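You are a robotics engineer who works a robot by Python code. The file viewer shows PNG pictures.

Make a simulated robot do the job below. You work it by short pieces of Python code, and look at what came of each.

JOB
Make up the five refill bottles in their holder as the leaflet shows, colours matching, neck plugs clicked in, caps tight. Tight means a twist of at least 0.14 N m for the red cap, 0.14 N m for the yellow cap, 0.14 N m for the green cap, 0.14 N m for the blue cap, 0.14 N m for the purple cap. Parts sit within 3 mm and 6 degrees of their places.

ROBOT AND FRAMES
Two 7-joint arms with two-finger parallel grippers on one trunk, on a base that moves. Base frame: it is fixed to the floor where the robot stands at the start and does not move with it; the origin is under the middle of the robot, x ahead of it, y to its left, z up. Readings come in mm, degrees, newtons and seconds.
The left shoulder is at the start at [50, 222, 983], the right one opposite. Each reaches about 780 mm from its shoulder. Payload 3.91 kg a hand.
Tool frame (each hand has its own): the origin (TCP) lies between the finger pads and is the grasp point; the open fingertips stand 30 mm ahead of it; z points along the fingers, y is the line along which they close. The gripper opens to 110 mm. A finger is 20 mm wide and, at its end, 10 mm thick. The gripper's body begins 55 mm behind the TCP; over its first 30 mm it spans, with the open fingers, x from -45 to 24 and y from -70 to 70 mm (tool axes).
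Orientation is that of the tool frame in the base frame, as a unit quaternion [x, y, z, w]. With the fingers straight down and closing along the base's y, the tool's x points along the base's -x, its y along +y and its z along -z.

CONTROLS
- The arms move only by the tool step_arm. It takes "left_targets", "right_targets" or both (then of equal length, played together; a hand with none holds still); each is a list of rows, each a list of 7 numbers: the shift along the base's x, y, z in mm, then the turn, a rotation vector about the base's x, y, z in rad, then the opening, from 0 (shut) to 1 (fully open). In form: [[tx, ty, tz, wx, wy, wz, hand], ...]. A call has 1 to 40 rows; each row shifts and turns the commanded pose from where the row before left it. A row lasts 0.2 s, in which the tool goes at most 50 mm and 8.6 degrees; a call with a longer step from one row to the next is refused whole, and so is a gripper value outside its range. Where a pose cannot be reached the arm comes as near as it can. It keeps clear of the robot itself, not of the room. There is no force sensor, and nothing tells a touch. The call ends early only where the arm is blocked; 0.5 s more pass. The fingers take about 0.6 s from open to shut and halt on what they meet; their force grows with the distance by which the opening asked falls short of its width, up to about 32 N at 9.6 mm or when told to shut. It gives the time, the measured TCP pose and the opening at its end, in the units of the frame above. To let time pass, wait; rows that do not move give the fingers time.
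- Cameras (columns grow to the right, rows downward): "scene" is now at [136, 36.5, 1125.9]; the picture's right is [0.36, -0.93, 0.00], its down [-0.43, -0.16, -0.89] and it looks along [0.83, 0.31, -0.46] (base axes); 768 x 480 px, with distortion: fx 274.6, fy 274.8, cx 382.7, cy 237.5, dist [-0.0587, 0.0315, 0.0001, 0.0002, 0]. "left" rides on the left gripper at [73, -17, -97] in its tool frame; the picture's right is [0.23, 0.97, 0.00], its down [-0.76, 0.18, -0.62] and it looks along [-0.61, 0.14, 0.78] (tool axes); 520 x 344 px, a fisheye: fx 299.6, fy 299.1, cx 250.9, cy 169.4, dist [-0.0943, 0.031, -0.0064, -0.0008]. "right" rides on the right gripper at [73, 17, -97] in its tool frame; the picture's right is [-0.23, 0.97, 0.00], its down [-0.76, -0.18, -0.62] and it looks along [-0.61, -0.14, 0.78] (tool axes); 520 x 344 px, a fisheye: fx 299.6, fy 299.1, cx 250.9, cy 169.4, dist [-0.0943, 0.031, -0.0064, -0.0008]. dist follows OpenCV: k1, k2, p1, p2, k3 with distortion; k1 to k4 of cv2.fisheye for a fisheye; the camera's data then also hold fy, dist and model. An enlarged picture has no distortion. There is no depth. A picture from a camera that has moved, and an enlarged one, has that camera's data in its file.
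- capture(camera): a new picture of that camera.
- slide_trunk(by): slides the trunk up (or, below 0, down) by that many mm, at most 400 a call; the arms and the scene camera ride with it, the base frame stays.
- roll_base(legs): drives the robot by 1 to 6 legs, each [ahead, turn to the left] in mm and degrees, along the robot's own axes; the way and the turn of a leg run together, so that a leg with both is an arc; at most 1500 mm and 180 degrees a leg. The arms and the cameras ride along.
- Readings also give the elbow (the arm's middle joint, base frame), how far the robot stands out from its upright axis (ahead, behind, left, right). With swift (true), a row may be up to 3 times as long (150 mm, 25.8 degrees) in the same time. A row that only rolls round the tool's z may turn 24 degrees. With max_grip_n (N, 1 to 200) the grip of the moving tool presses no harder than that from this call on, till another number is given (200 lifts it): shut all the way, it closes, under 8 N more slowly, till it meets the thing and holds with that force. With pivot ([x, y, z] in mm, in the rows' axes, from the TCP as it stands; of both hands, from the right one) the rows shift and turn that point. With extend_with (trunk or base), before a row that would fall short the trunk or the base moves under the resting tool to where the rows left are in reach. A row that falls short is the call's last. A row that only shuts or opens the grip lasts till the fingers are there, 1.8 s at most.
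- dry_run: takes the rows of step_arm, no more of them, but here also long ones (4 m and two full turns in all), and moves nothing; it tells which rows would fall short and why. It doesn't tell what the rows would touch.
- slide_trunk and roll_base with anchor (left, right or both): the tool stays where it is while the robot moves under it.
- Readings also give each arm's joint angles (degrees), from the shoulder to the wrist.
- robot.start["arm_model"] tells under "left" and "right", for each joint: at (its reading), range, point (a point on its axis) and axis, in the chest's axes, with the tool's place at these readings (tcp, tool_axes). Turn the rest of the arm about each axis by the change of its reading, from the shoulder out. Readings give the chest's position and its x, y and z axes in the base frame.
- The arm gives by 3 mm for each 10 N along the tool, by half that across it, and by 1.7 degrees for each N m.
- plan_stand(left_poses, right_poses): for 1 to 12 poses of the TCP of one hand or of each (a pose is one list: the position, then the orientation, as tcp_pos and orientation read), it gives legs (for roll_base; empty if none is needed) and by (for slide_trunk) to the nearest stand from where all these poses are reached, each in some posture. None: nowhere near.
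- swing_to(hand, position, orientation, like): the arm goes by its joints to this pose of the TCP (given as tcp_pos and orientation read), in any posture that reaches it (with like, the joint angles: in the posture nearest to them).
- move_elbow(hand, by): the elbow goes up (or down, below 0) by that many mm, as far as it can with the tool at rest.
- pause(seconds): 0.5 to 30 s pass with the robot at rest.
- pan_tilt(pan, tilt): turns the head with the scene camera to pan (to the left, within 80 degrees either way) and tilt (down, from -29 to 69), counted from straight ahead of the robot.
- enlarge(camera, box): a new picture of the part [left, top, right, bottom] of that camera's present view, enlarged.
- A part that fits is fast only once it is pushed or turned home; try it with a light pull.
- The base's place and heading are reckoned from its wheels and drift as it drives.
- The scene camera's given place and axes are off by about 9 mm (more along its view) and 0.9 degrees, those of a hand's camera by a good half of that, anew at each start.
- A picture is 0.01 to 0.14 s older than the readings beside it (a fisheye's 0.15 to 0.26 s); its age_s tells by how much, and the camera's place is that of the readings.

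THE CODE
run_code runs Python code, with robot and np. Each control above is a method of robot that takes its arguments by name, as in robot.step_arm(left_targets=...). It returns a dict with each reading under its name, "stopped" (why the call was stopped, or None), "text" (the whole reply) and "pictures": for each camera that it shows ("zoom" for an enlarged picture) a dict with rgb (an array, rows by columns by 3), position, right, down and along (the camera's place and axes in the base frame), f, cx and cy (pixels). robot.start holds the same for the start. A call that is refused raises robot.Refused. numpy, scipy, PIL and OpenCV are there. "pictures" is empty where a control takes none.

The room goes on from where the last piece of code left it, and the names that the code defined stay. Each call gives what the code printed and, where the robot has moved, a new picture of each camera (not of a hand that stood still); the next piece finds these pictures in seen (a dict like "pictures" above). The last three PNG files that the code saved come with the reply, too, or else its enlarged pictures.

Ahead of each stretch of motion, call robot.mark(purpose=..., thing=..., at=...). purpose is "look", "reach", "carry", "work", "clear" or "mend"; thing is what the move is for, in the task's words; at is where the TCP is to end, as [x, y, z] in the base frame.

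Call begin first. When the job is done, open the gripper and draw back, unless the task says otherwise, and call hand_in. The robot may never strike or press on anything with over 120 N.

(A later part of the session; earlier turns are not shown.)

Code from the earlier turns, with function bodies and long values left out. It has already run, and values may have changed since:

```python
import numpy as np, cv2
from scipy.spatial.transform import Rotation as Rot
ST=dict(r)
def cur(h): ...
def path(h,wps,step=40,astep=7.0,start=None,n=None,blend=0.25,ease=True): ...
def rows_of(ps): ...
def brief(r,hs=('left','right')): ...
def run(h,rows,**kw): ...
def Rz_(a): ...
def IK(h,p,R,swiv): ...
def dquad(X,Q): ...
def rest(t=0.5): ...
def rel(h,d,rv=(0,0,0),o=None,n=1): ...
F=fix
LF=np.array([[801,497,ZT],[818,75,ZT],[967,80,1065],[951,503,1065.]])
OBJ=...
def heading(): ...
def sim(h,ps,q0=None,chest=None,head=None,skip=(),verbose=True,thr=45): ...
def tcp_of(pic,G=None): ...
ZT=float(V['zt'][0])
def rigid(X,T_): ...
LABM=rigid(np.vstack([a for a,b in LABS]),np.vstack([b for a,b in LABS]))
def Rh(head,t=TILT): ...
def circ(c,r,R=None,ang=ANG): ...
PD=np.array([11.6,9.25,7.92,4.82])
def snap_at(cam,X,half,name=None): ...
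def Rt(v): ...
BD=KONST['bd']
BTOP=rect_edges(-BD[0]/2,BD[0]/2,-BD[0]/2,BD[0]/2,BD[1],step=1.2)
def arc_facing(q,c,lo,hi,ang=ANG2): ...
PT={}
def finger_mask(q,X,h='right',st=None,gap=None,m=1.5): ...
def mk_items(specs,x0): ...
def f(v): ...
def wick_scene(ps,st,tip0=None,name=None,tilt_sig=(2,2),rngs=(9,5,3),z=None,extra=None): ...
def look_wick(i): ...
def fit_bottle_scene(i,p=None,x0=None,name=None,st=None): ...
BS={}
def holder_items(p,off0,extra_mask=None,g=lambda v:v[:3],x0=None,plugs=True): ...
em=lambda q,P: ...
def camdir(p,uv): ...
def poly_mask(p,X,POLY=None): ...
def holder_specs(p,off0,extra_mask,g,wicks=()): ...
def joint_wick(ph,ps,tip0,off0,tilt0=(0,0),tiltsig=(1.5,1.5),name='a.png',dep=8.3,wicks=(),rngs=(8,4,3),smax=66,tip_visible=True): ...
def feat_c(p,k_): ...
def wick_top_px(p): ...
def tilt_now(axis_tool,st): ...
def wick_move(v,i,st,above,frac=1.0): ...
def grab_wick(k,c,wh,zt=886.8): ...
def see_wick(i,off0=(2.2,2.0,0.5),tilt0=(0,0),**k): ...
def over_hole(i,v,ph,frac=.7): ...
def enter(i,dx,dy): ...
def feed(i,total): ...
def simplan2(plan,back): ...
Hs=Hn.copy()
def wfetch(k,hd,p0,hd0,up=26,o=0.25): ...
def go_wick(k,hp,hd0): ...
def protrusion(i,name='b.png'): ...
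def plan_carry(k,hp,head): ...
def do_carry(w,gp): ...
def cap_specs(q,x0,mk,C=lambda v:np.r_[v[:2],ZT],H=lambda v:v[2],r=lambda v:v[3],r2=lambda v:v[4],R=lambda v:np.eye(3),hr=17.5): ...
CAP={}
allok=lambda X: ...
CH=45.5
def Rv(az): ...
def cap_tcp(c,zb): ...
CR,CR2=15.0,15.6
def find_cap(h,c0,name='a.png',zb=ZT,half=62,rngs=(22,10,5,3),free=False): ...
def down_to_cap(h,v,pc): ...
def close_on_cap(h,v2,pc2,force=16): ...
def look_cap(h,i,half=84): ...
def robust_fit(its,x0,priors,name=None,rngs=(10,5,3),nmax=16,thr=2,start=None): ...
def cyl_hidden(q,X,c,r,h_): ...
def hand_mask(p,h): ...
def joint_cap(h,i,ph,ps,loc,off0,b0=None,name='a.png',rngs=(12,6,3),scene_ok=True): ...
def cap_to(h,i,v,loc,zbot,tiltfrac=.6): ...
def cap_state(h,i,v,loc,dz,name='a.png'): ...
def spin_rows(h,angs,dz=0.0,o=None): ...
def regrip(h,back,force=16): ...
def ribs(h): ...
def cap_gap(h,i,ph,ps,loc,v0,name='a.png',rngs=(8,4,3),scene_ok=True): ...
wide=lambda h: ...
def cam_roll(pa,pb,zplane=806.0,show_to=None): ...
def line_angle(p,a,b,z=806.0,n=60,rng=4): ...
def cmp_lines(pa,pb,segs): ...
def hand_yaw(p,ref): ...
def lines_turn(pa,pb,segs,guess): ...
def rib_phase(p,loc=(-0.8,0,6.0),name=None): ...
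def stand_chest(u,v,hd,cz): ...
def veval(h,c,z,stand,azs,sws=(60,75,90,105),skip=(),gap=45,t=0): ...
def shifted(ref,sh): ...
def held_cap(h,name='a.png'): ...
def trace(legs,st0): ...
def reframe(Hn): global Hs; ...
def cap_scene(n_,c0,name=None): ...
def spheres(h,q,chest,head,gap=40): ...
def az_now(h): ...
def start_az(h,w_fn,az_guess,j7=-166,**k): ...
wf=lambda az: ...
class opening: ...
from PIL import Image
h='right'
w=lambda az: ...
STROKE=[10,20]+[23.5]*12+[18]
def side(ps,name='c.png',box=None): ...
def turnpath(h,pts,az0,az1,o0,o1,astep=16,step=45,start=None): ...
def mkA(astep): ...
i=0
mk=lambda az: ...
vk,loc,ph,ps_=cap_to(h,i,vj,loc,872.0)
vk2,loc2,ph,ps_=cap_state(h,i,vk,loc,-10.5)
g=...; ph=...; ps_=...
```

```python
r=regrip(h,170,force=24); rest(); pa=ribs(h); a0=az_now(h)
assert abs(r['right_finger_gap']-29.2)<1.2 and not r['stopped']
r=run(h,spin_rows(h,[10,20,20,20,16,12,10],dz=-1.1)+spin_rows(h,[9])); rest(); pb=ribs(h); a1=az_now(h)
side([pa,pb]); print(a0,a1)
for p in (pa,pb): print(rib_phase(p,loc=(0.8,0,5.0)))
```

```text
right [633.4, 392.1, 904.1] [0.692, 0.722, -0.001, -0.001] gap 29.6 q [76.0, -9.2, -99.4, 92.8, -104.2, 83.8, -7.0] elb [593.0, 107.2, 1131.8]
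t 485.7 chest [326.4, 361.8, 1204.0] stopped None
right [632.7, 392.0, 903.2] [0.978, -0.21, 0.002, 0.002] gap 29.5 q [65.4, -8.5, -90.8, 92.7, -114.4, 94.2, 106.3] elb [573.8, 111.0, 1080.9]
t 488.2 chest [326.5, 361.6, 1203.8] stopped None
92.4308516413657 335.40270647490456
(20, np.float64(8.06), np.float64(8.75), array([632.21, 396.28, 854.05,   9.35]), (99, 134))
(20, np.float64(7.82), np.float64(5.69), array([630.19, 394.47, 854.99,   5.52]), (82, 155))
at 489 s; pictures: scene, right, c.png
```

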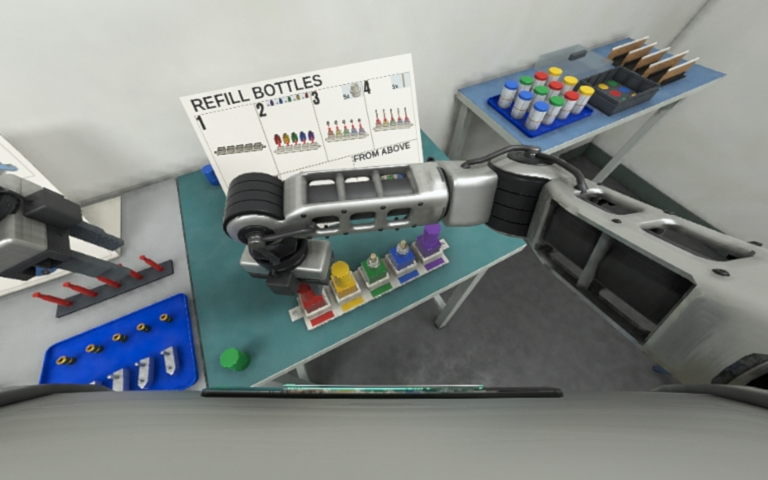

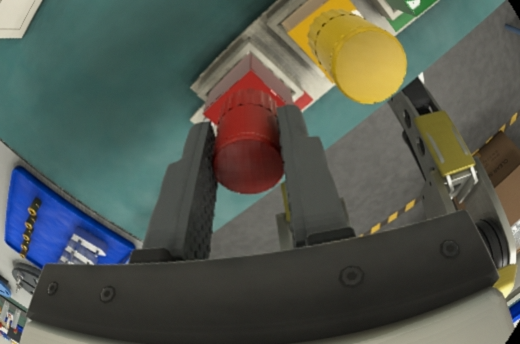

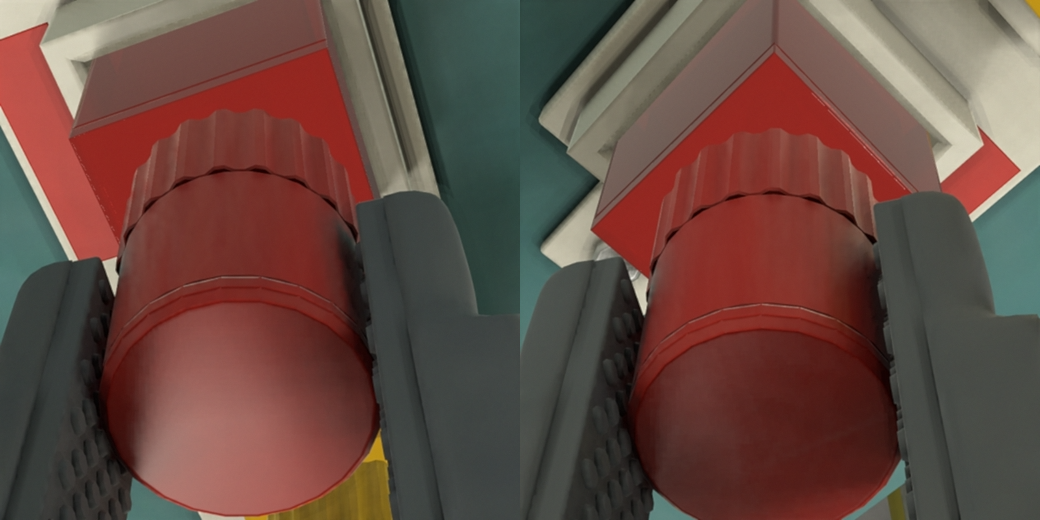

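```python
r=run(h,spin_rows(h,[4.5,4.5])); rest(); pc_=ribs(h)
side([pb,pc_]); print(rib_phase(pb,loc=(-1,0,5.0))); print(rib_phase(pc_,loc=(-1,0,5.0)), az_now(h))
ph,ps_=look_cap(h,i)
g=cap_gap(h,i,ph,ps_,np.array([-1,0,4.5]),np.r_[g[:2],g[2]-2,1.0],name='b.png')
```

```text
right [633.0, 391.6, 903.2] [0.958, -0.287, 0.002, 0.002] gap 29.5 q [64.4, -8.4, -89.9, 92.7, -115.4, 95.2, 114.9] elb [575.1, 110.3, 1079.0]
t 489.5 chest [326.4, 361.4, 1203.8] stopped None
(20, np.float64(7.77), np.float64(5.64), array([630.17, 394.49, 854.96,   5.55]), (82, 139))
(20, np.float64(7.66), np.float64(4.71), array([630.04, 393.83, 853.42,   5.65]), (81, 138)) 326.39376345226384
bottle [631.5  392.53] yaw rel -2.49 lift 0.89 GAP 0.58 +- 0.21 tilt [-0.15  0.61] (116, 142)
at 490 s; pictures: scene, right, c.png, b.png
```

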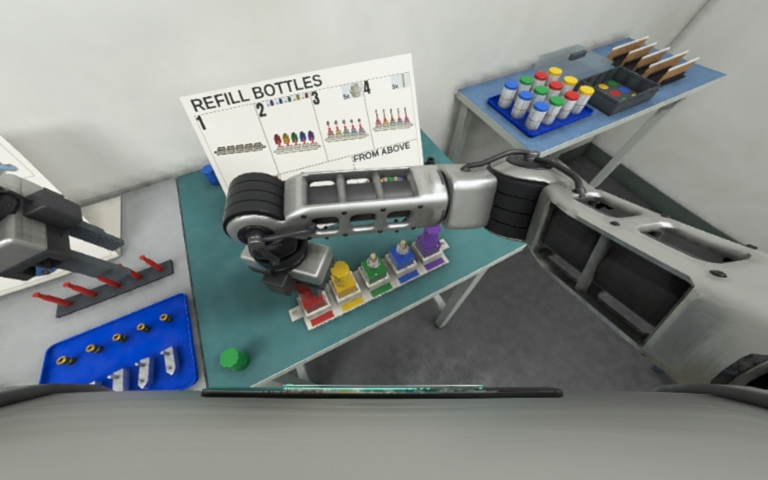

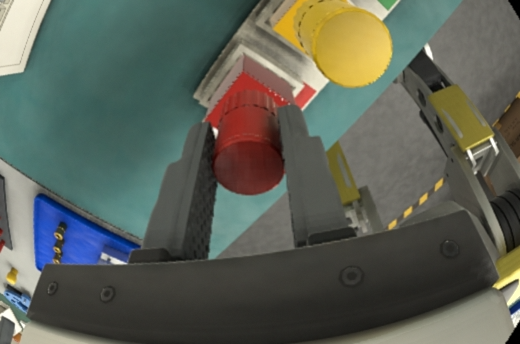

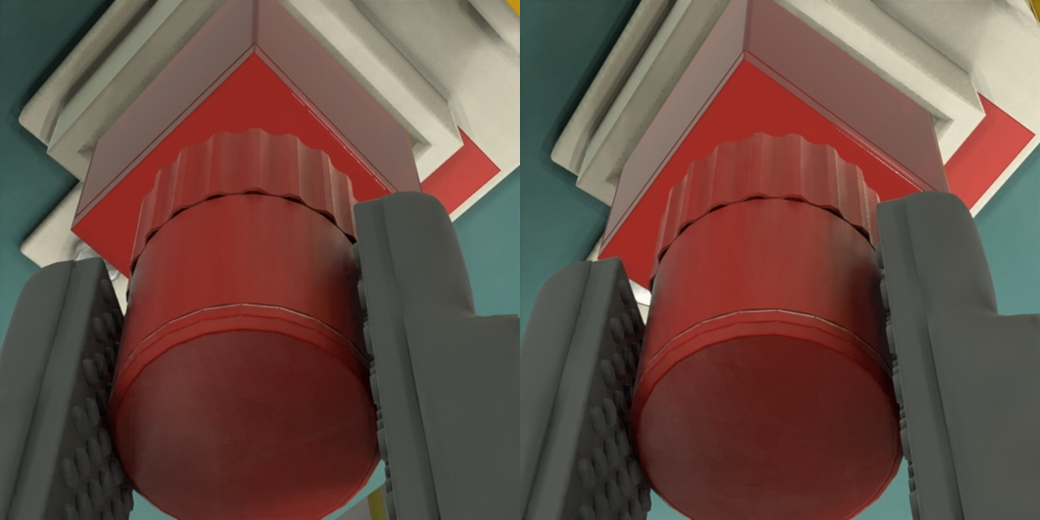

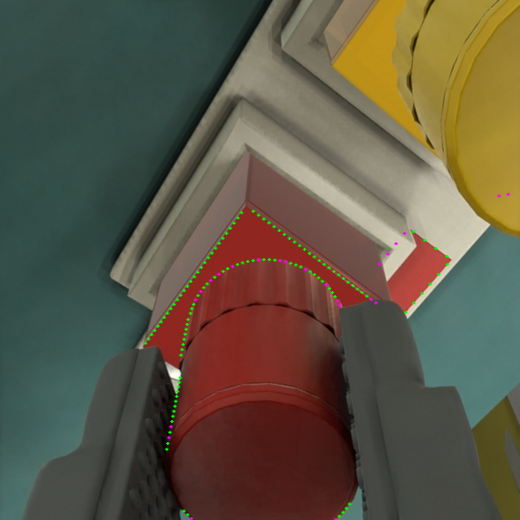

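```python
OBJ['sock0'][2:]=[16,898]
cap_scene('grn',CAP['grn'],name='a.png')
print(heading(),az_now('left'),cur('left')[0])
hl='left'
pg=cap_tcp(CAP['grn'][:2],ZT); hov=pg+[0,0,42]
ps=cap_tcp(PT[2][:2],896.5)
for azp in (100,130,160,190):
    A=path(hl,[(np.r_[cur(hl)[0][:2]*.15+hov[:2]*.85,945],Rv(azp-5),0.45),(hov,Rv(azp),0.45),(pg,Rv(azp),0.45)],step=45,astep=8.2)
    print(azp,end=' '); q,*_=sim(hl,A,skip=('grncap',),thr=70)
    for az in (150,):
        B=turnpath(hl,[pg+[2,-4,55],np.r_[pg[:2]*.8+ps[:2]*.2,965],np.r_[pg[:2]*.4+ps[:2]*.6,980],np.r_[pg[:2]*.05+ps[:2]*.95,970],ps],azp,az,0.26,0.26,astep=8.2,step=42,start=pg)
        print('   ',az,end=' '); sim(hl,B,q0=q,skip=('grncap',),thr=50)
```

```text
grn [570.   539.12  45.19  15.1   15.64] n=129 inl=108 rms=0.51 [ 47.9 279.7]
-18.51829598624287 106.36515362979554 [727.7 647.8 984.9]
100 rows 8 end q [ 40.  78. -92. 147.  40. -74.  16.] swiv 81 margins [106.  42.  55. -11.  71.  36. 139.] err 0.0 {}
    150 rows 11 end q [  65.   18.  -78.  112.   69. -102.   78.] swiv 111 margins [103.  41.  55. -13.  88.  10.  94.] err 0.0 {'sock1': (34, 10), 'sock2': (28, 10), 'sock3': (41, 10)}
130 rows 8 end q [ 41.  78. -93. 147.  40. -74.  46.] swiv 81 margins [107.  42.  54. -11.  71.  36. 126.] err 0.0 {}
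    150 rows 11 end q [  67.   19.  -80.  112.   71. -100.   78.] swiv 109 margins [102.  42.  55. -13.  87.  12.  93.] err 0.0 {'sock1': (34, 10), 'sock2': (28, 10), 'sock3': (41, 10)}
160 rows 10 end q [ 41.  78. -93. 147.  40. -74.  76.] swiv 81 margins [107.  42.  54. -11.  70.  36.  96.] err 0.0 {}
    150 rows 11 end q [ 69.  19. -81. 112.  72. -99.  79.] swiv 107 margins [100.  42.  55. -13.  87.  13.  84.] err 0.0 {'sock1': (34, 10), 'sock2': (28, 10), 'sock3': (41, 10)}
190 rows 14 end q [ 42.  78. -94. 147.  40. -74. 106.] swiv 81 margins [108.  42.  53. -11.  70.  36.  66.] err 0.0 {}
    150 rows 11 end q [ 71.  19. -83. 112.  73. -97.  79.] swiv 105 margins [ 98.  42.  54. -13.  86.  14.  67.] err 0.0 {'sock1': (34, 10), 'sock2': (28, 10), 'sock3': (41, 10)}
at 490 s; pictures: a.png
```

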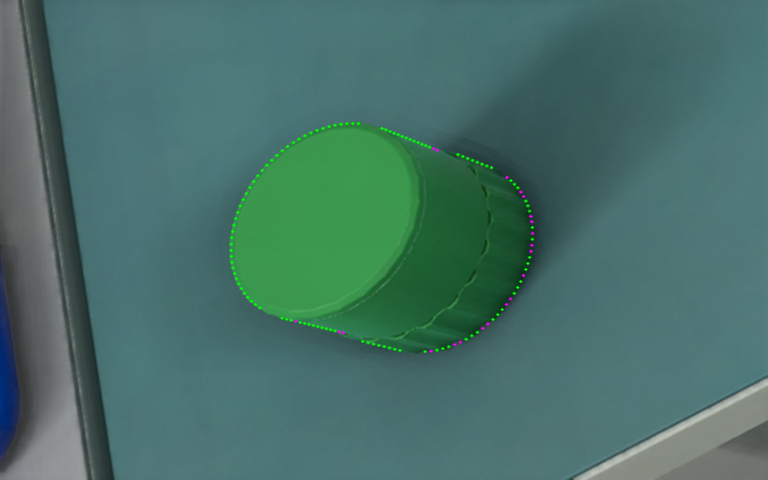

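```python
h='right'; p0=cur(h)[0]; az0=az_now(h); print(az0)
def armgap(h,q,other):
    X,r_=spheres(h,q,np.array(ST['chest position'],float),heading(),45); Y,s_=spheres(other,np.array(ST[other+'_joint angles'],float),np.array(ST['chest position'],float),heading(),45)
    return (np.linalg.norm(X[:,None]-Y[None],axis=2)-r_[:,None]-s_[None]).min()
pg=cap_tcp(CAP['grn'][:2]+[0,1],ZT); hov=pg+[0,0,42]
def mkG(azp):
    return [(p0,cur(h)[1],0.39),(p0+[0,0,10],Rv(az0+5),0.39),(p0+[0,0,24],Rv(az0+13),0.39)]+turnpath(h,[np.r_[p0[:2]*.95+hov[:2]*.05,940],np.r_[p0[:2]*.55+hov[:2]*.45,942],np.r_[p0[:2]*.08+hov[:2]*.92,920],hov],az0+13-3.7,azp,0.39,0.45,start=p0+[0,0,24],astep=8.35)[2:]
for azp in (400,440,470,500,530,560,590):
    A=mkG(azp)+[(pg,Rv(azp),0.45)]
    print(azp%360,end=' '); q,*_=sim(h,A,skip=('grncap','sock0'),thr=60); print('     arms',round(armgap(h,q,'left')), robot.dry_run(right_targets=rows_of(A)[:40])['text'][:300])
```

```text
326.39376345226384
40 rows 12 end q [  61.  -37. -107.   67. -111.   82.   50.] swiv 104 margins [100. -14.  40.  49.  49.  18.  59.] err 0.0 {'sock1': (14, 1)}
     arms 41 right hand would fall short: row 7, 8, 9, 10, 12 (row 7: joint 2 at its end (1 is at the shoulder); short by 24.0 mm and 8.0 degrees; no clear posture reaches the last pose from here; it does with the tool turned by [30.0, -3.0, 0.0] degrees about the base axes; with extend_with the robot looks for 
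80 rows 16 end q [  64.  -37. -109.   67. -108.   80.   11.] swiv 100 margins [ 98. -14.  38.  49.  49.  18.  59.] err 0.0 {'sock1': (14, 1)}
     arms 60 right hand would fall short: row 9, 10, 11, 12, 13, 14, 16 (row 9: joint 2 at its end (1 is at the shoulder); short by 16.0 mm and 8.0 degrees; no clear posture reaches the last pose from here; it does with the tool turned by [30.0, -5.0, 0.0] degrees about the base axes; with extend_with the robot 
110 rows 20 end q [  66.  -38. -110.   67. -106.   79.  -19.] swiv 97 margins [ 97. -15.  37.  49.  49.  18.  59.] err 0.0 {'sock1': (14, 1)}
     arms 73 right hand would fall short: row 11, 12, 13, 14, 15, 16, 17, 18, 19 (row 11: joint 2 at its end (1 is at the shoulder); short by 12.0 mm and 8.0 degrees; no clear posture reaches the last pose from here; it does with the tool turned by [28.0, 10.0, 0.0] degrees about the base axes; with extend_with 
140 rows 24 end q [  67.  -38. -111.   67. -104.   78.  -48.] swiv 95 margins [ 96. -15.  36.  49.  49.  18.  59.] err 0.0 {'sock1': (14, 1)}
     arms 73 right hand would fall short: row 13, 14, 15, 16, 17, 18, 19, 20, 21, 22 (row 13: joint 2 at its end (1 is at the shoulder); short by 10.0 mm and 8.0 degrees; no clear posture reaches the last pose from here; it does with the tool turned by [30.0, 2.0, 0.0] degrees about the base axes; with extend_wi
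170 rows 27 end q [  69.  -39. -112.   67. -103.   77.  -78.] swiv 93 margins [ 94. -16.  35.  49.  49.  18.  59.] err 0.0 {'sock1': (14, 1)}
     arms 72 right hand would fall short: row 14, 15, 16, 17, 18, 19, 20, 21, 22, 23, 24, 25, 26 (row 14: joint 2 at its end (1 is at the shoulder); short by 5.0 mm and 4.0 degrees; no clear posture reaches the last pose from here; it does with the tool turned by [30.0, -5.0, 0.0] degrees about the base axes; wi
200 rows 31 end q [  70.  -39. -112.   67. -101.   76. -108.] swiv 91 margins [ 93. -16.  35.  49.  49.  18.  59.] err 0.0 {'sock1': (14, 1)}
     arms 72 right hand would fall short: row 16, 17, 18, 19, 20, 21, 22, 23, 24, 25, 26, 27, 28, 29 (row 16: joint 2 at its end (1 is at the shoulder); short by 5.0 mm and 5.0 degrees; no clear posture reaches the last pose from here; it does with the tool turned by [28.0, 10.0, 0.0] degrees about the base axes
230 rows 34 end q [  71.  -39. -113.   67. -100.   75. -138.] swiv 90 margins [ 92. -16.  34.  49.  49.  19.  34.] err 0.0 {'sock1': (14, 1)}
     arms 72 right hand would fall short: row 18, 19, 20, 21, 22, 23, 24, 25, 26, 27, 28, 29, 30, 31, 32, 33 (row 18: joint 2 at its end (1 is at the shoulder); short by 8.0 mm and 9.0 degrees; no clear posture reaches the last pose from here; it does with the tool turned by [30.0, 3.0, 0.0] degrees about the ba
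at 490 s; pictures: scene
```

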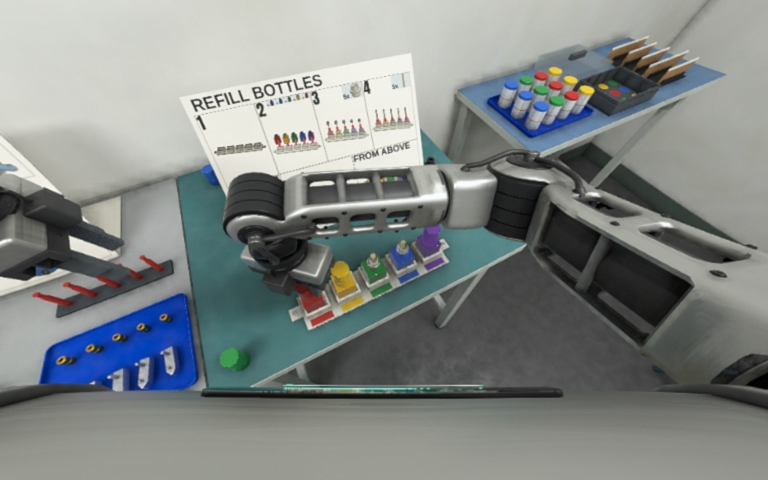

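```python
pg=cap_tcp(CAP['grn'][:2],ZT); hov=pg+[0,0,42]
A=path(hl,[(np.r_[cur(hl)[0][:2]*.45+hov[:2]*.55,925],Rv(120),0.45),(hov,Rv(130),0.45),(pg,Rv(130),0.45)],step=45,astep=8.2)
print(np.round([a[0] for a in A])); print(robot.dry_run(left_targets=rows_of(A))['text'])
Cm=Rz_(np.radians(heading()))
for dzc in (0,30):
  for back in (0,30,60):
    c_=np.array(ST['chest position'])+[0,0,dzc]-back*Cm[:,0]
    out=[]
    for dz in (0,20,42,80):
        qs=IK(hl,Cm.T@(pg+[0,0,dz]-c_),Cm.T@Rv(130).as_matrix(),85); out.append(round(qs[0][3]) if len(qs) else None)
    print(dzc,back,out)
```

```text
[[728. 648. 985.]
 [715. 639. 976.]
 [690. 622. 959.]
 [662. 603. 940.]
 [633. 583. 922.]
 [603. 562. 910.]
 [572. 541. 898.]
 [570. 539. 869.]
 [570. 539. 855.]]
left hand would fall short: row 4, 5, 6 (row 4: joint 4 at its end (1 is at the shoulder); short by 11.0 mm and 1.0 degrees; the last pose is in reach with the trunk moved by -350.0 mm; with extend_with the robot looks for a place from which the rows are in reach)
0 0 [None, None, None, None]
0 30 [143, None, None, None]
0 60 [139, 141, 144, None]
30 0 [142, None, None, None]
30 30 [139, 142, None, None]
30 60 [134, 137, 140, None]
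at 490 s; pictures: scene
```

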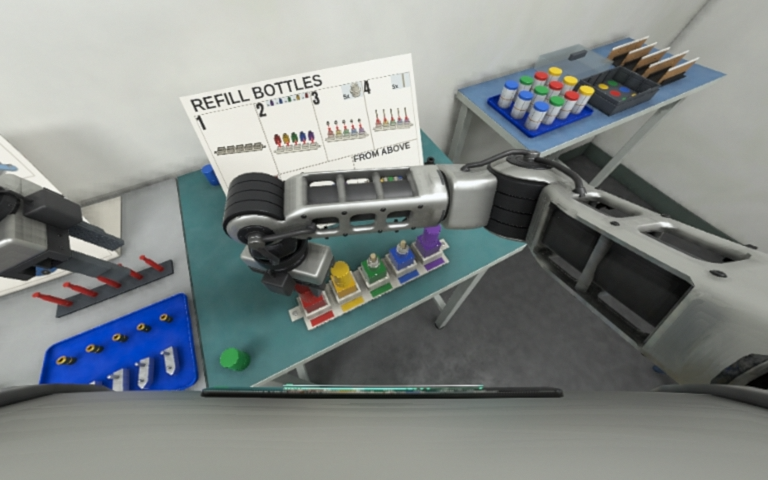

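```python
import types
from scipy.interpolate import PchipInterpolator
def virt(t):
    Q=Rh(0,t).inv()*Rv(0); NS=dict(globals())
    NS['tcp_of']=lambda p,G=None:(lambda s:(s[0],s[1]*Q))(tcp_of(p,G))
    NS['finger_mask']=lambda q,X,h='right',st=None,gap=None,m=1.5: finger_mask(q,X,h=h,st=None if st is None else (st[0],st[1]*Q.inv()),gap=gap,m=m)
    for f in (joint_cap,cap_gap,cap_to,cap_state): NS[f.__name__]=types.FunctionType(f.__code__,NS,f.__name__,f.__defaults__,f.__closure__)
    loc=Q.inv().apply([0,0,19.])-[0,0,11]
    return types.SimpleNamespace(Q=Q,loc=loc,**{k:NS[k] for k in('joint_cap','cap_gap','cap_to','cap_state','tcp_of')})
def ltcp(c,zb,az,t): return np.r_[c[:2],zb+CH-11]-Rh(az,t).apply([0,0,19.])
def lpath(h,keys,o0,o1,astep=8.2,step=45,ease=True):
    """keys: (point on the cap's axis held between the pads, az, tilt); the first is the start"""
    K=np.array([np.r_[k[0],k[1],k[2]] for k in keys],float); D=np.diff(K,axis=0)
    L=np.r_[0,np.cumsum(np.maximum(np.linalg.norm(D[:,:3],axis=1)/step,np.hypot(D[:,3],D[:,4])/astep))]
    f=PchipInterpolator(L/L[-1],K); N=int(np.ceil(L[-1]+1.5))
    while True:
        w=np.ones(N); w[0]=.45; w[-1]=.35
        if N>=6: w[1]=.9; w[-2]=.8
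        s=np.r_[0,np.cumsum(w)/w.sum()]; out=[]
        for t in s:
            k=f(t); R=Rh(k[3],k[4]); out.append((k[:3]-R.apply([0,0,19.]),R,o0+(o1-o0)*min(1,t*1.5)))
        R_=np.array(rows_of(out))
        if np.degrees(np.linalg.norm(R_[:,3:6],axis=1)).max()<8.5 and np.linalg.norm(R_[:,:3],axis=1).max()<49.5: return out
        N+=1
def gp(c,zb): return np.r_[c[:2],zb+CH-11]
T_G=15; azg=172
g0=gp(CAP['grn'],ZT); Rg=Rh(azg,T_G); pg=g0-Rg.apply([0,0,19.]); hov=pg-Rg.apply([0,0,42])+[4,0,-3]
A=path(hl,[(np.r_[cur(hl)[0][:2]*.35+hov[:2]*.65+[8,-10],925],Rh(azg-16,T_G),0.45),(hov,Rg,0.45)],step=45,astep=8.2)
q,*_=sim(hl,A+[(pg,Rg,.45)],skip=('grncap',),thr=70)
s0=gp(PT[2],896.5)
for azs in (200,220,237):
    B=lpath(hl,[(g0,azg,T_G),(g0+[12,-2,30],azg,T_G),(g0+[55,-25,100],azg+10,T_G),(np.r_[g0[:2]*.5+s0[:2]*.5+[25,0],960],azg*.5+azs*.5,T_G),(np.r_[g0[:2]*.06+s0[:2]*.94,952],azs-3,T_G),(s0,azs,T_G)],.26,.26)
    print(azs); q1,*_=sim(hl,B,q0=q,skip=('grncap',),thr=45)
    s1=gp(PT[2],861); C=[B[-1]]+lpath(hl,[(s1,azs,T_G),(s1-[0,0,1.3],azs-140,T_G)],.26,.26); q2,*_=sim(hl,C,q0=q1,skip=('grncap','sock2'),thr=30)
    D_=lpath(hl,[(s1,azs-140,T_G),(s1,azs-100,0),(s1,237,0)],.36,.36); q3,*_=sim(hl,D_,q0=q2,skip=('grncap','sock2'),thr=30)
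E_=lpath(hl,[(s1,237,0),(s1,237-330,0)],.26,.26); q4,*_=sim(hl,E_,q0=q3,skip=('grncap','sock2'),thr=30)
```

```text
rows 12 end q [ 43.  75. -86. 138.  65. -76.  76.] swiv 84 margins [108.  43.  61.   3.  70.  26.  96.] err 0.0 {}
200
rows 10 end q [ 66.  24. -77. 107.  83. -92. 119.] swiv 109 margins [102.  47.  62.   3.  72.  19.  53.] err 0.0 {'sock1': (30, 9), 'sock2': (28, 9), 'sock3': (37, 9)}
rows 20 end q [ 77.   9. -99. 103.  74. -98.  -5.] swiv 93 margins [93. 32. 48. 38. 80. 15. 54.] err 0.0 {'sock1': (12, 1), 'sock3': (17, 1)}
rows 24 end q [  56.   18.  -75.  110.   60. -104.  160.] swiv 119 margins [93. 32. 49. 34. 89. 11. 12.] err 0.0 {'sock1': (7, 17), 'sock3': (12, 17)}
220
rows 10 end q [ 65.  27. -77. 112.  80. -88. 140.] swiv 109 margins [103.  50.  62.   3.  72.  22.  32.] err 0.0 {'sock1': (32, 9), 'sock2': (28, 9), 'sock3': (39, 9)}
rows 20 end q [ 76.   9. -96. 100.  78. -99.  11.] swiv 95 margins [94. 32. 51. 33. 80. 16. 33.] err 0.0 {'sock1': (12, 4), 'sock3': (17, 4)}
rows 21 end q [  58.   18.  -76.  110.   62. -102.  161.] swiv 117 margins [94. 33. 51. 34. 86. 13. 11.] err 0.0 {'sock1': (7, 14), 'sock3': (12, 14)}
237
rows 12 end q [ 64.  29. -76. 116.  75. -86. 158.] swiv 109 margins [104.  52.  62.   3.  72.  24.  14.] err 0.0 {'sock1': (36, 11), 'sock2': (28, 11), 'sock3': (43, 11)}
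rows 20 end q [ 75.  10. -94.  97.  81. -99.  25.] swiv 96 margins [95. 33. 53. 29. 79. 16. 15.] err 0.0 {'sock1': (12, 6), 'sock3': (17, 6)}
rows 19 end q [  60.   19.  -78.  110.   63. -100.  162.] swiv 114 margins [95. 33. 53. 34. 83. 15. 10.] err 0.0 {'sock1': (7, 12), 'sock3': (12, 12)}
rows 42 end q [  86.   18. -106.  110.   81.  -75. -160.] swiv 83 margins [84. 41. 41. 34. 83. 15. 12.] err 0.0 {'sock1': (12, 5), 'sock3': (17, 5)}
at 490 s; pictures: none, as the robot has not moved
```

```python
h='right'; p0,R0=cur(h); park=np.array([585,20,985.])
Wp=[(p0+[0,0,42],R0,0.39),(p0*.8+park*.2+[-8,0,50],None,0.42),(park,Rv(310),0.45)]
Ar=path(h,Wp,step=46,astep=8.2,start=(p0,R0)); Ar=[(Ar[0][0],Ar[0][1],0.39)]+[(a[0],a[1],max(a[2],0.39)) for a in Ar[1:]]
print(np.round([a[0] for a in Ar])); q,mg,wo,err=sim(h,Ar,skip=('sock0',),thr=70)
t=robot.dry_run(right_targets=rows_of(Ar))['text']; print(t)
if 'every row' in t and min(v[0] for v in wo.values())>10:
    robot.mark(purpose='clear',thing='red cap',at=[float(x) for x in park])
    r=run(h,rel(h,(0,0,0),o=0.39)+rows_of(Ar))
    print(robot.dry_run(left_targets=rows_of(A+[(pg,Rg,.45)]))['text'])
```

```text
[[633. 392. 903.]
 [633. 392. 923.]
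 [629. 375. 951.]
 [619. 334. 964.]
 [613. 291. 971.]
 [608. 247. 973.]
 [604. 203. 976.]
 [599. 159. 978.]
 [595. 115. 980.]
 [590.  71. 982.]
 [587.  35. 984.]
 [585.  20. 985.]]
rows 11 end q [ 66.  63. -69. 125. -99.  96.  91.] swiv 99 margins [101.  14.  58.  16.  49.  11.  54.] err 0.0 {'sock1': (17, 0), 'sock2': (51, 4), 'sock3': (59, 5), 'sock4': (61, 7)}
every row is in reach
right [584.5, 22.6, 987.0] [0.906, -0.423, -0.003, -0.006] gap 49.2 q [70.7, 63.9, -74.0, 125.4, -97.2, 93.2, 91.5] elb [356.6, -158.2, 1160.1]
t 493.4 chest [327.0, 362.0, 1205.2] stopped None
every row is in reach
at 493 s; pictures: scene, right
```

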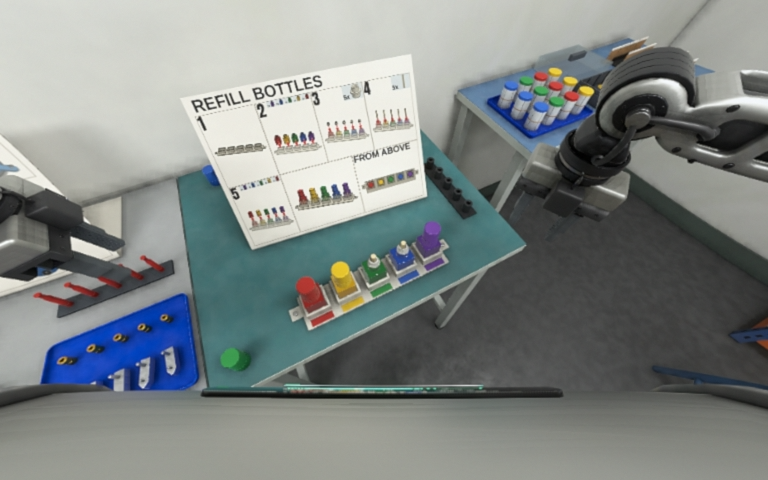

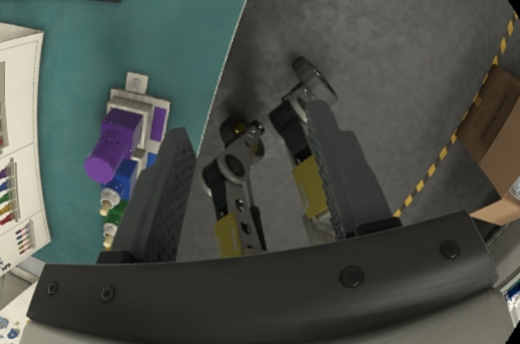

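```python
h='left'
A=path(h,[(np.r_[cur(h)[0][:2]*.35+hov[:2]*.65+[8,-10],925],Rh(azg-16,T_G),0.45),(hov,Rg,0.45)],step=45,astep=8.2)
robot.mark(purpose='reach',thing='green cap',at=[float(x) for x in pg])
r=run(h,rows_of(A)); rest()
v,pc=find_cap(h,np.r_[CAP['grn'][:2]],free=True)
```

```text
left [590.0, 534.8, 892.3] [0.067, 0.989, 0.01, -0.131] gap 49.4 q [46.4, 76.4, -79.6, 140.6, 73.3, -81.6, 74.7] elb [600.8, 804.8, 1146.7]
t 495.9 chest [327.1, 362.1, 1205.2] stopped None
cap [567.92 538.66 804.3   15.02  15.26] n=129 inl=95 rms=0.52 in tool [ 9.76  1.17 47.32]
at 496 s; pictures: scene, left, a.png
```

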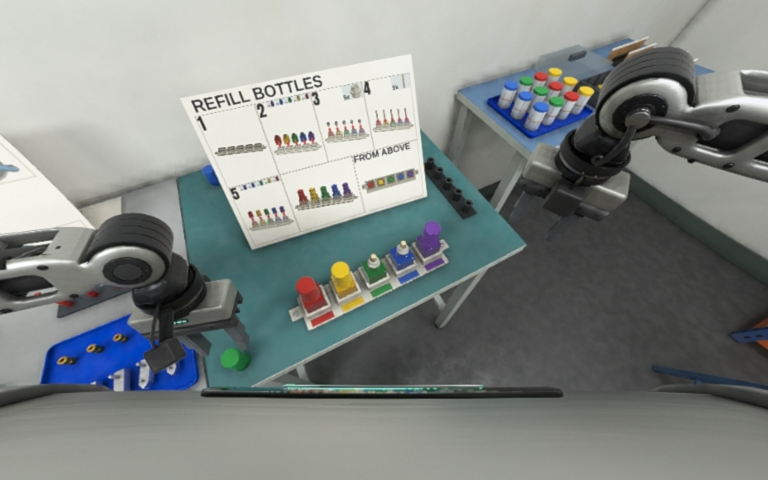

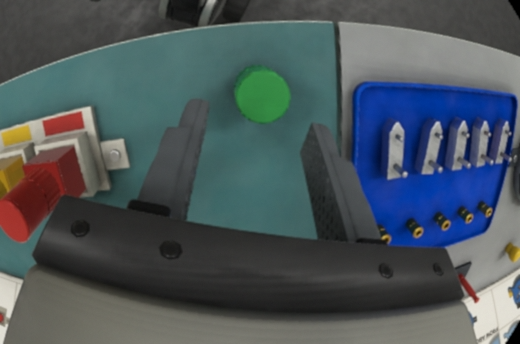

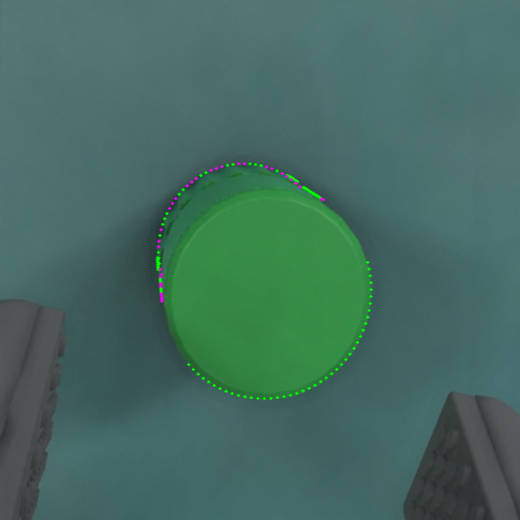

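```python
def ldown(h,v,pc,zb,frac=((.45,.3),(.35,.36),(.15,.24),(.05,.1))):
    st=tcp_of(pc); d=gp(v,zb)-st[1].apply([0,0,19.])-st[0]; print('d',d)
    y=st[1].apply([0,1,0]); dy=y*(d@y); dr=d-dy
    run(h,sum([rel(h,dy*a+dr*b) for a,b in ((.7,.3),(.3,.38),(0,.22),(0,.1))],[])); rest()
    v2,p2=find_cap(h,v,zb=v[2],name='b.png',half=76,rngs=(14,7,4,3),free=True)
    st=tcp_of(p2); print('grip point in tool',st[1].inv().apply(gp(v2,v2[2])-st[0]),'closing axis slope',np.degrees(st[1].apply([0,1,0])[2])); return v2,p2
v2,pc2=ldown(h,v,pc,803.2)
```

```text
d [-16.49   3.58 -36.88]
left [572.7, 539.8, 855.1] [0.069, 0.989, 0.009, -0.131] gap 49.4 q [40.7, 75.1, -83.6, 138.5, 64.9, -76.6, 75.4] elb [594.1, 804.1, 1138.3]
t 497.6 chest [327.1, 362.2, 1205.2] stopped None
cap [569.   540.74 802.01  15.    15.72] n=125 inl=96 rms=0.55 in tool [ 1.8  -0.31 10.08]
grip point in tool [-1.09 -0.34 20.69] closing axis slope 0.14547275246393418
at 498 s; pictures: scene, left, b.png
```

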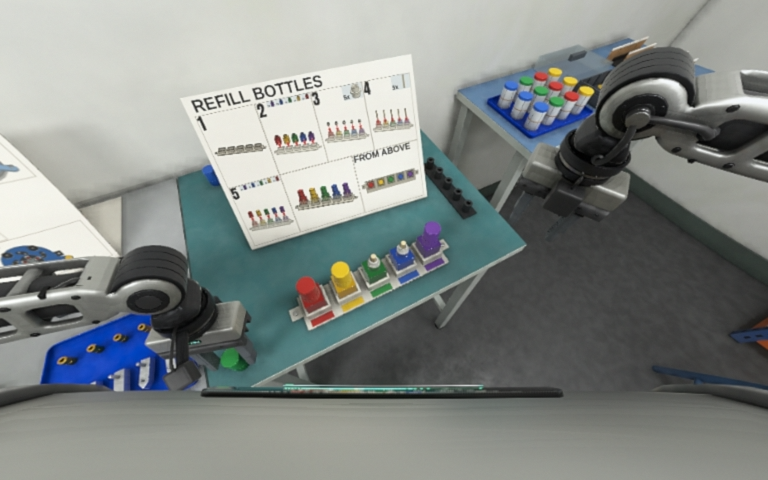

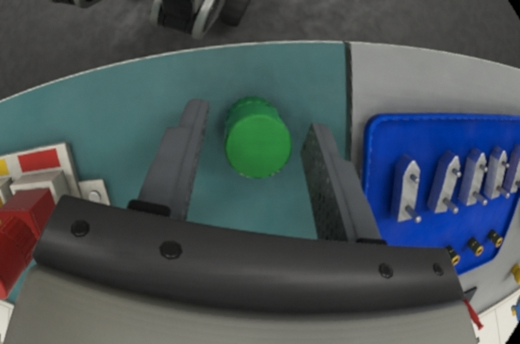

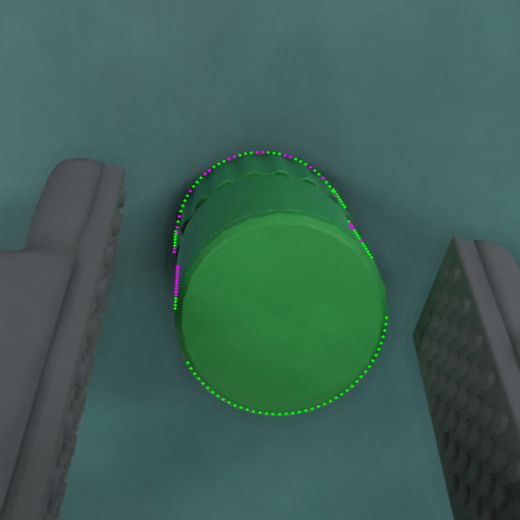

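```python
st=tcp_of(pc2); l=st[1].inv().apply(gp(v2,v2[2])-st[0])-[0,0,19]; e=st[1].apply(l*[.8,1,.9])
r=run(h,rel(h,e)+rel(h,(0,0,0),o=0.0),max_grip_n=24); rest(); brief(ST,(h,))
v3,pc3=find_cap(h,v2,zb=v2[2],name='b.png',half=76,rngs=(10,6,3),free=True)
VG=virt(T_G); sv=VG.tcp_of(pc3); locg=sv[1].inv().apply(v3[:3]+[0,0,CH]-sv[0]); print(locg,VG.loc, np.degrees(sv[1].apply([0,0,-1])[:2]))
```

```text
left [573.9, 539.7, 853.6] [0.069, 0.989, 0.009, -0.131] gap 28.9 q [40.5, 75.0, -83.6, 138.3, 64.7, -76.5, 75.4] elb [594.7, 802.5, 1130.4]
t 499.1 chest [327.1, 362.1, 1205.2] stopped None
left [573.9, 539.7, 853.6] [0.069, 0.989, 0.009, -0.131] gap 28.9 q [40.5, 75.0, -83.6, 138.3, 64.7, -76.5, 75.4] elb [594.7, 802.5, 1130.4]
t 499.6 chest [327.1, 362.1, 1205.2] stopped None
cap [568.3  538.75 802.24  15.    15.63] n=80 inl=65 rms=0.49 in tool [ 2.6  -0.27  8.6 ]
[ 4.73 -0.27  7.63] [4.92 0.   7.35] [ 0.11 -0.2 ]
at 500 s; pictures: scene, left, b.png
```

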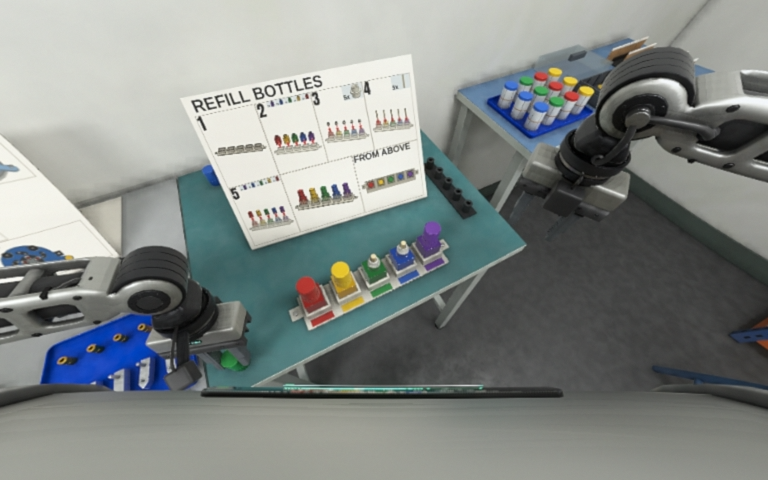

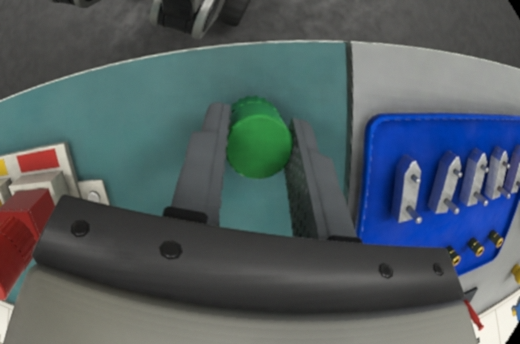

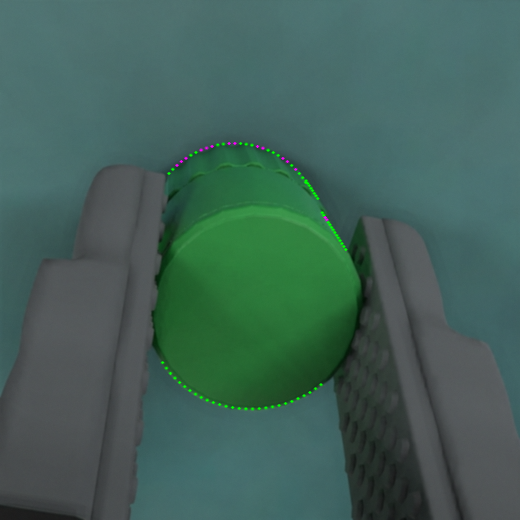

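```python
OBJ.pop('grncap',None); i=2; azs=237
p_,R_=cur(h); g0=p_+R_.apply([0,0,19.]); s0=gp(PT[2],897.5)
B=lpath(h,[(g0,azg,T_G),(g0+[12,-3,30],azg+1,T_G),(g0+[50,-35,98],azg+12,T_G),(np.r_[g0[:2]*.5+s0[:2]*.5+[25,0],964],azg*.45+azs*.55,T_G),(np.r_[g0[:2]*.05+s0[:2]*.95,954],azs-3,T_G),(s0,azs,T_G)],0,0)
B[0]=(p_,R_,0)
def capclear(B,skip=()):
    w=(1e9,)
    for a,b in zip(B[:-1],B[1:]):
        for t in np.linspace(0,1,6):
            g=(a[0]+a[1].apply([0,0,19.]))*(1-t)+(b[0]+b[1].apply([0,0,19.]))*t
            for n,(x,y,rad,zt) in OBJ.items():
                if n in skip: continue
                w=min(w,(round(max(np.hypot(g[0]-x,g[1]-y)-rad-16,g[2]-34.5-zt),1),n))
            X=np.array([g+[0,0,-20]]); w=min(w,(round(float(dquad(X,LF)[0])-22,1),'leaf'))
    return w
print(capclear(B,('sock2',))); q1,mg,wo,err=sim(h,B,thr=45); t=robot.dry_run(left_targets=rows_of(B))['text']; print(t)
if 'every row' in t and capclear(B,('sock2',))[0]>12:
    robot.mark(purpose='carry',thing='green cap',at=[float(x) for x in ltcp(PT[2],861.5,azs,T_G)])
    r=run(h,rows_of(B)); rest()
    look_l=lambda h,i,half=84:(snap_at(h,cur(h)[0]+cur(h)[1].apply([0,0,19.])+[0,0,-43],half),snap_at('scene',PT[i]+[0,0,10],40))
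    ph,ps_=look_l(h,i)
    vj,loc=VG.joint_cap(h,i,ph,ps_,locg,(0,0,0))
```

```text
(np.float64(18.1), 'sock1')
rows 12 end q [ 62.  28. -75. 116.  74. -88. 158.] swiv 111 margins [106.  51.  64.   3.  73.  23.  14.] err 0.0 {'sock1': (42, 11), 'sock2': (28, 11)}
every row is in reach
left [654.8, 272.4, 950.8] [-0.473, 0.871, -0.064, -0.114] gap 28.9 q [63.6, 28.4, -75.8, 115.6, 74.8, -86.4, 158.2] elb [717.8, 595.7, 1086.3]
t 502.4 chest [327.1, 362.1, 1205.4] stopped None
bottle [651.01 268.87   8.86] cap [653.77 267.3  897.92] tilt [-0.74  0.15] off [-3.06  0.42  1.59] in tool [ 4.5  -0.3   7.83] (244, 290) sd [0.06 0.07 0.16 0.14 0.09]
to axis [-2.77  1.57] above shoulder 46.55
at 503 s; pictures: scene, left, a.png
```

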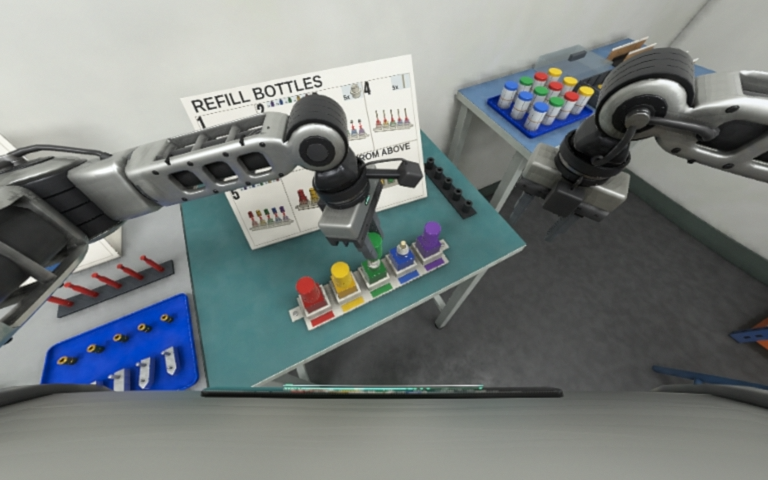

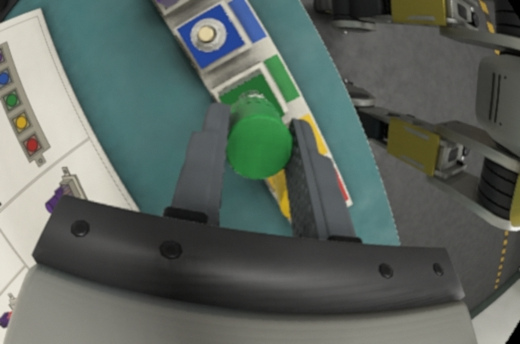

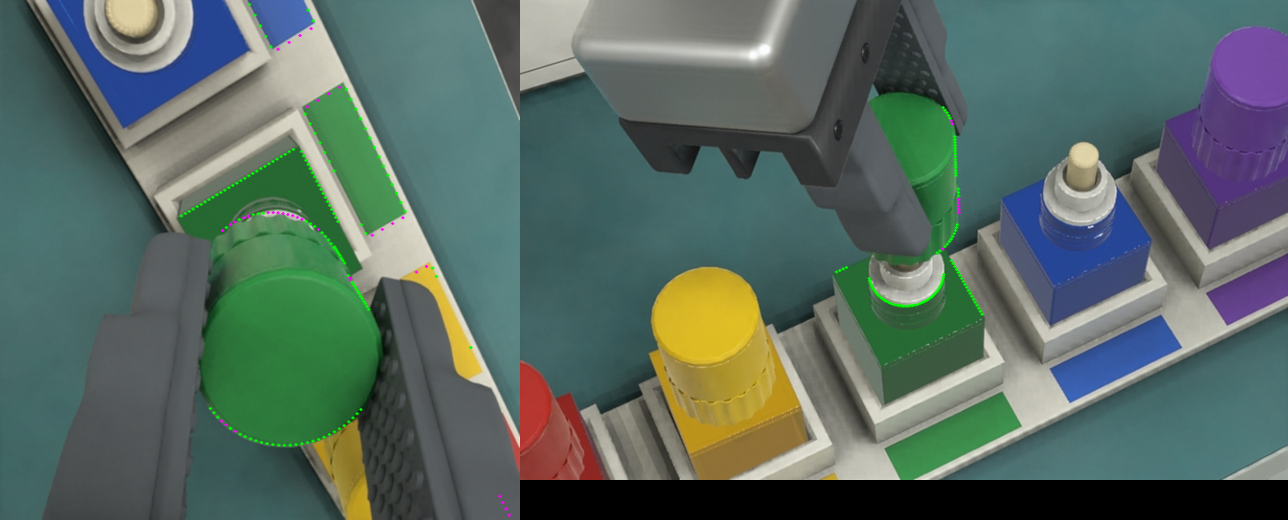

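```python
def jcap(h,i,ph,ps,loc,Q,off0,b0=None,name='a.png',rngs=(12,8,5,3),scene_ok=True,srot=.6):
    """v: bottle x,y,yaw | cap bottom xyz | cap tilts | off xyz | hand rotation error (deg)"""
    qh,qs=F(ph),F(ps); st=tcp_of(ph); Rv_=st[1]*Q; cb=st[0]+Rv_.apply(np.array(loc)+[0,0,CH]); off0=np.array(off0,float); z=Rv_.apply([0,0,-1]); t0=np.degrees([-z[1],z[0]])
    b0=np.r_[PT[i][:2],Hs[3]] if b0 is None else np.array(b0[:3]); zb=BS[i][2]
    x0=np.r_[b0,cb-off0,t0,off0,0,0,0]; X,T_=BTOP; piv=cb-off0
    def H_(v,PT_):
        R=Rot.from_rotvec(np.radians(v[11:14])).as_matrix(); return (PT_[0]-piv)@R.T+piv+v[8:11],PT_[1]@R.T
    sp=[]
    for q,W,mk0 in ((qh,H_,hand_mask(ph,h)),(qs,lambda v,a:a,lambda P: finger_mask(qs,P,h=h,st=(st[0]-off0,st[1]),m=2.5))):
        if q is qs and not scene_ok: continue
        o0=off0 if q is qh else 0*off0
        q_=dict(q); q_['position']=q['position']-o0
        for (_,k,fn,_m) in cap_specs(q_,x0,mk0,C=lambda v:v[3:6],H=lambda v:CH,r=lambda v:CR,r2=lambda v:CR2,R=lambda v:Rt(v[6:8])):
            sp.append((q,k,lambda v,fn=fn,W=W:W(v,fn(v)),mk0))
        mk=lambda P,q=q,o0=o0,mk0=mk0: mk0(P)&cyl_hidden(q,P,x0[3:6]+o0-[0,0,1.5],16.8,CH+3)&np.all([cyl_hidden(q,P,np.r_[PT[j][:2],852]+o0,17,47) for j in range(5) if OBJ['sock%d'%j][2]>15],0)
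        m=lambda v,W=W: W(v,rigid(X,T_)(np.r_[v[:2],zb,v[2]])); P0,T0_=m(x0); nr=np.c_[T0_[:,1],-T0_[:,0],0*T0_[:,0]]
        mk2=lambda P,q=q,o0=o0,mk=mk: mk(P)&cyl_hidden(q,P,np.r_[b0[:2],851]+o0,12.5,20)
        sp.append((q,'chroma',m,lambda P,q=q,nr=nr,mk=mk2: mk(P)&(((q['position']-P)*nr).sum(1)<-3)))
        sp.append((q,'chroma',m,lambda P,q=q,nr=nr,mk=mk2: mk(P)&(((q['position']-P)*nr).sum(1)>15)))
        if x0[5]>870: sp.append((q,'chroma',lambda v,W=W,a=arc_facing(q_,np.r_[b0[:2],866],0,85):W(v,circ(np.r_[v[:2],zb+BD[2]],PD[0],None,a)),mk))
        if q is qh:
            XL,TL=LABM(Hs); sp.append((q,'chroma',lambda v:H_(v,(XL,TL)),lambda P,mk=mk: mk(P)&np.all([cyl_hidden(qh,P,BS[j][:3]+off0,24,46) for j in range(5)],0)))
    def pri(v):
        l=Rv_.inv().apply(v[3:6]+v[8:11]+Rt(v[6:8])[:,2]*CH-st[0])
        return np.r_[(v[:3]-x0[:3])/[.7,.7,2],(l-loc)/[1,.6,1],(v[6:8]-t0)/.8,(v[8:11]-off0)/3,v[11:]/srot]
    v,sd,info=robust_fit(mk_items(sp,x0),x0,pri,name,rngs)
    l=Rv_.inv().apply(v[3:6]+v[8:11]+Rt(v[6:8])[:,2]*CH-st[0])
    print('bottle',v[:3],'cap',v[3:6],'tilt',v[6:8],'off',v[8:11],'rot',v[11:],'in tool',l,info,'sd',sd[3:8]); print('to axis',v[:2]-v[3:5],'above shoulder',round(v[5]-zb-BD[1],2))
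    return v,l
vj,loc=jcap(h,i,ph,ps_,locg,VG.Q,(-3,1,1.5))
```

```text
bottle [651.37 268.87   8.81] cap [654.34 267.25 896.19] tilt [-0.2   0.63] off [-3.79  1.04  1.98] rot [-0.86 -0.49  0.02] in tool [ 4.26 -0.41  9.16] (348, 375) sd [0.11 0.07 0.28 0.13 0.12]
to axis [-2.97  1.62] above shoulder 44.82
at 503 s; pictures: a.png
```

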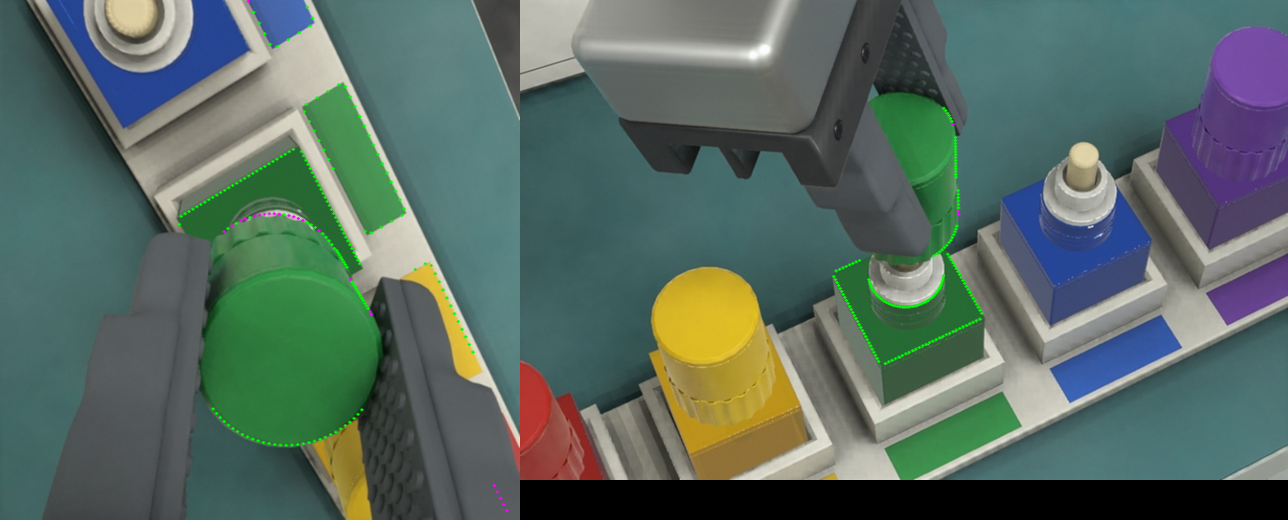

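```python
def warp_to(p,ref):
    # both pictures come from the same hand camera: resample p into ref's view, in the hand's frame
    Ra=np.c_[ref['right'],ref['down'],ref['along']]; Rb=np.c_[p['right'],p['down'],p['along']]
    Ta=tcp_of(ref)[1].as_matrix(); Tb=tcp_of(p)[1].as_matrix()
    K=lambda a:np.array([[a['f'],0,a['cx']],[0,a['f'],a['cy']],[0,0,1.]])
    H=K(p)@Rb.T@Tb@Ta.T@Ra@np.linalg.inv(K(ref))
    return cv2.warpPerspective(p['rgb'],H,ref['rgb'].shape[1::-1],flags=cv2.INTER_CUBIC|cv2.WARP_INVERSE_MAP)
a_=pc3['rgb'][110:430,130:400]; b_=warp_to(ph,pc3)[110:430,130:400]
im=np.hstack([a_,b_]); im=np.clip((im/255.)**.75*255,0,255).astype(np.uint8); Image.fromarray(im).resize((im.shape[1]*2,im.shape[0]*2),Image.LANCZOS).save('c.png')
```

```text
at 503 s; pictures: c.png
```

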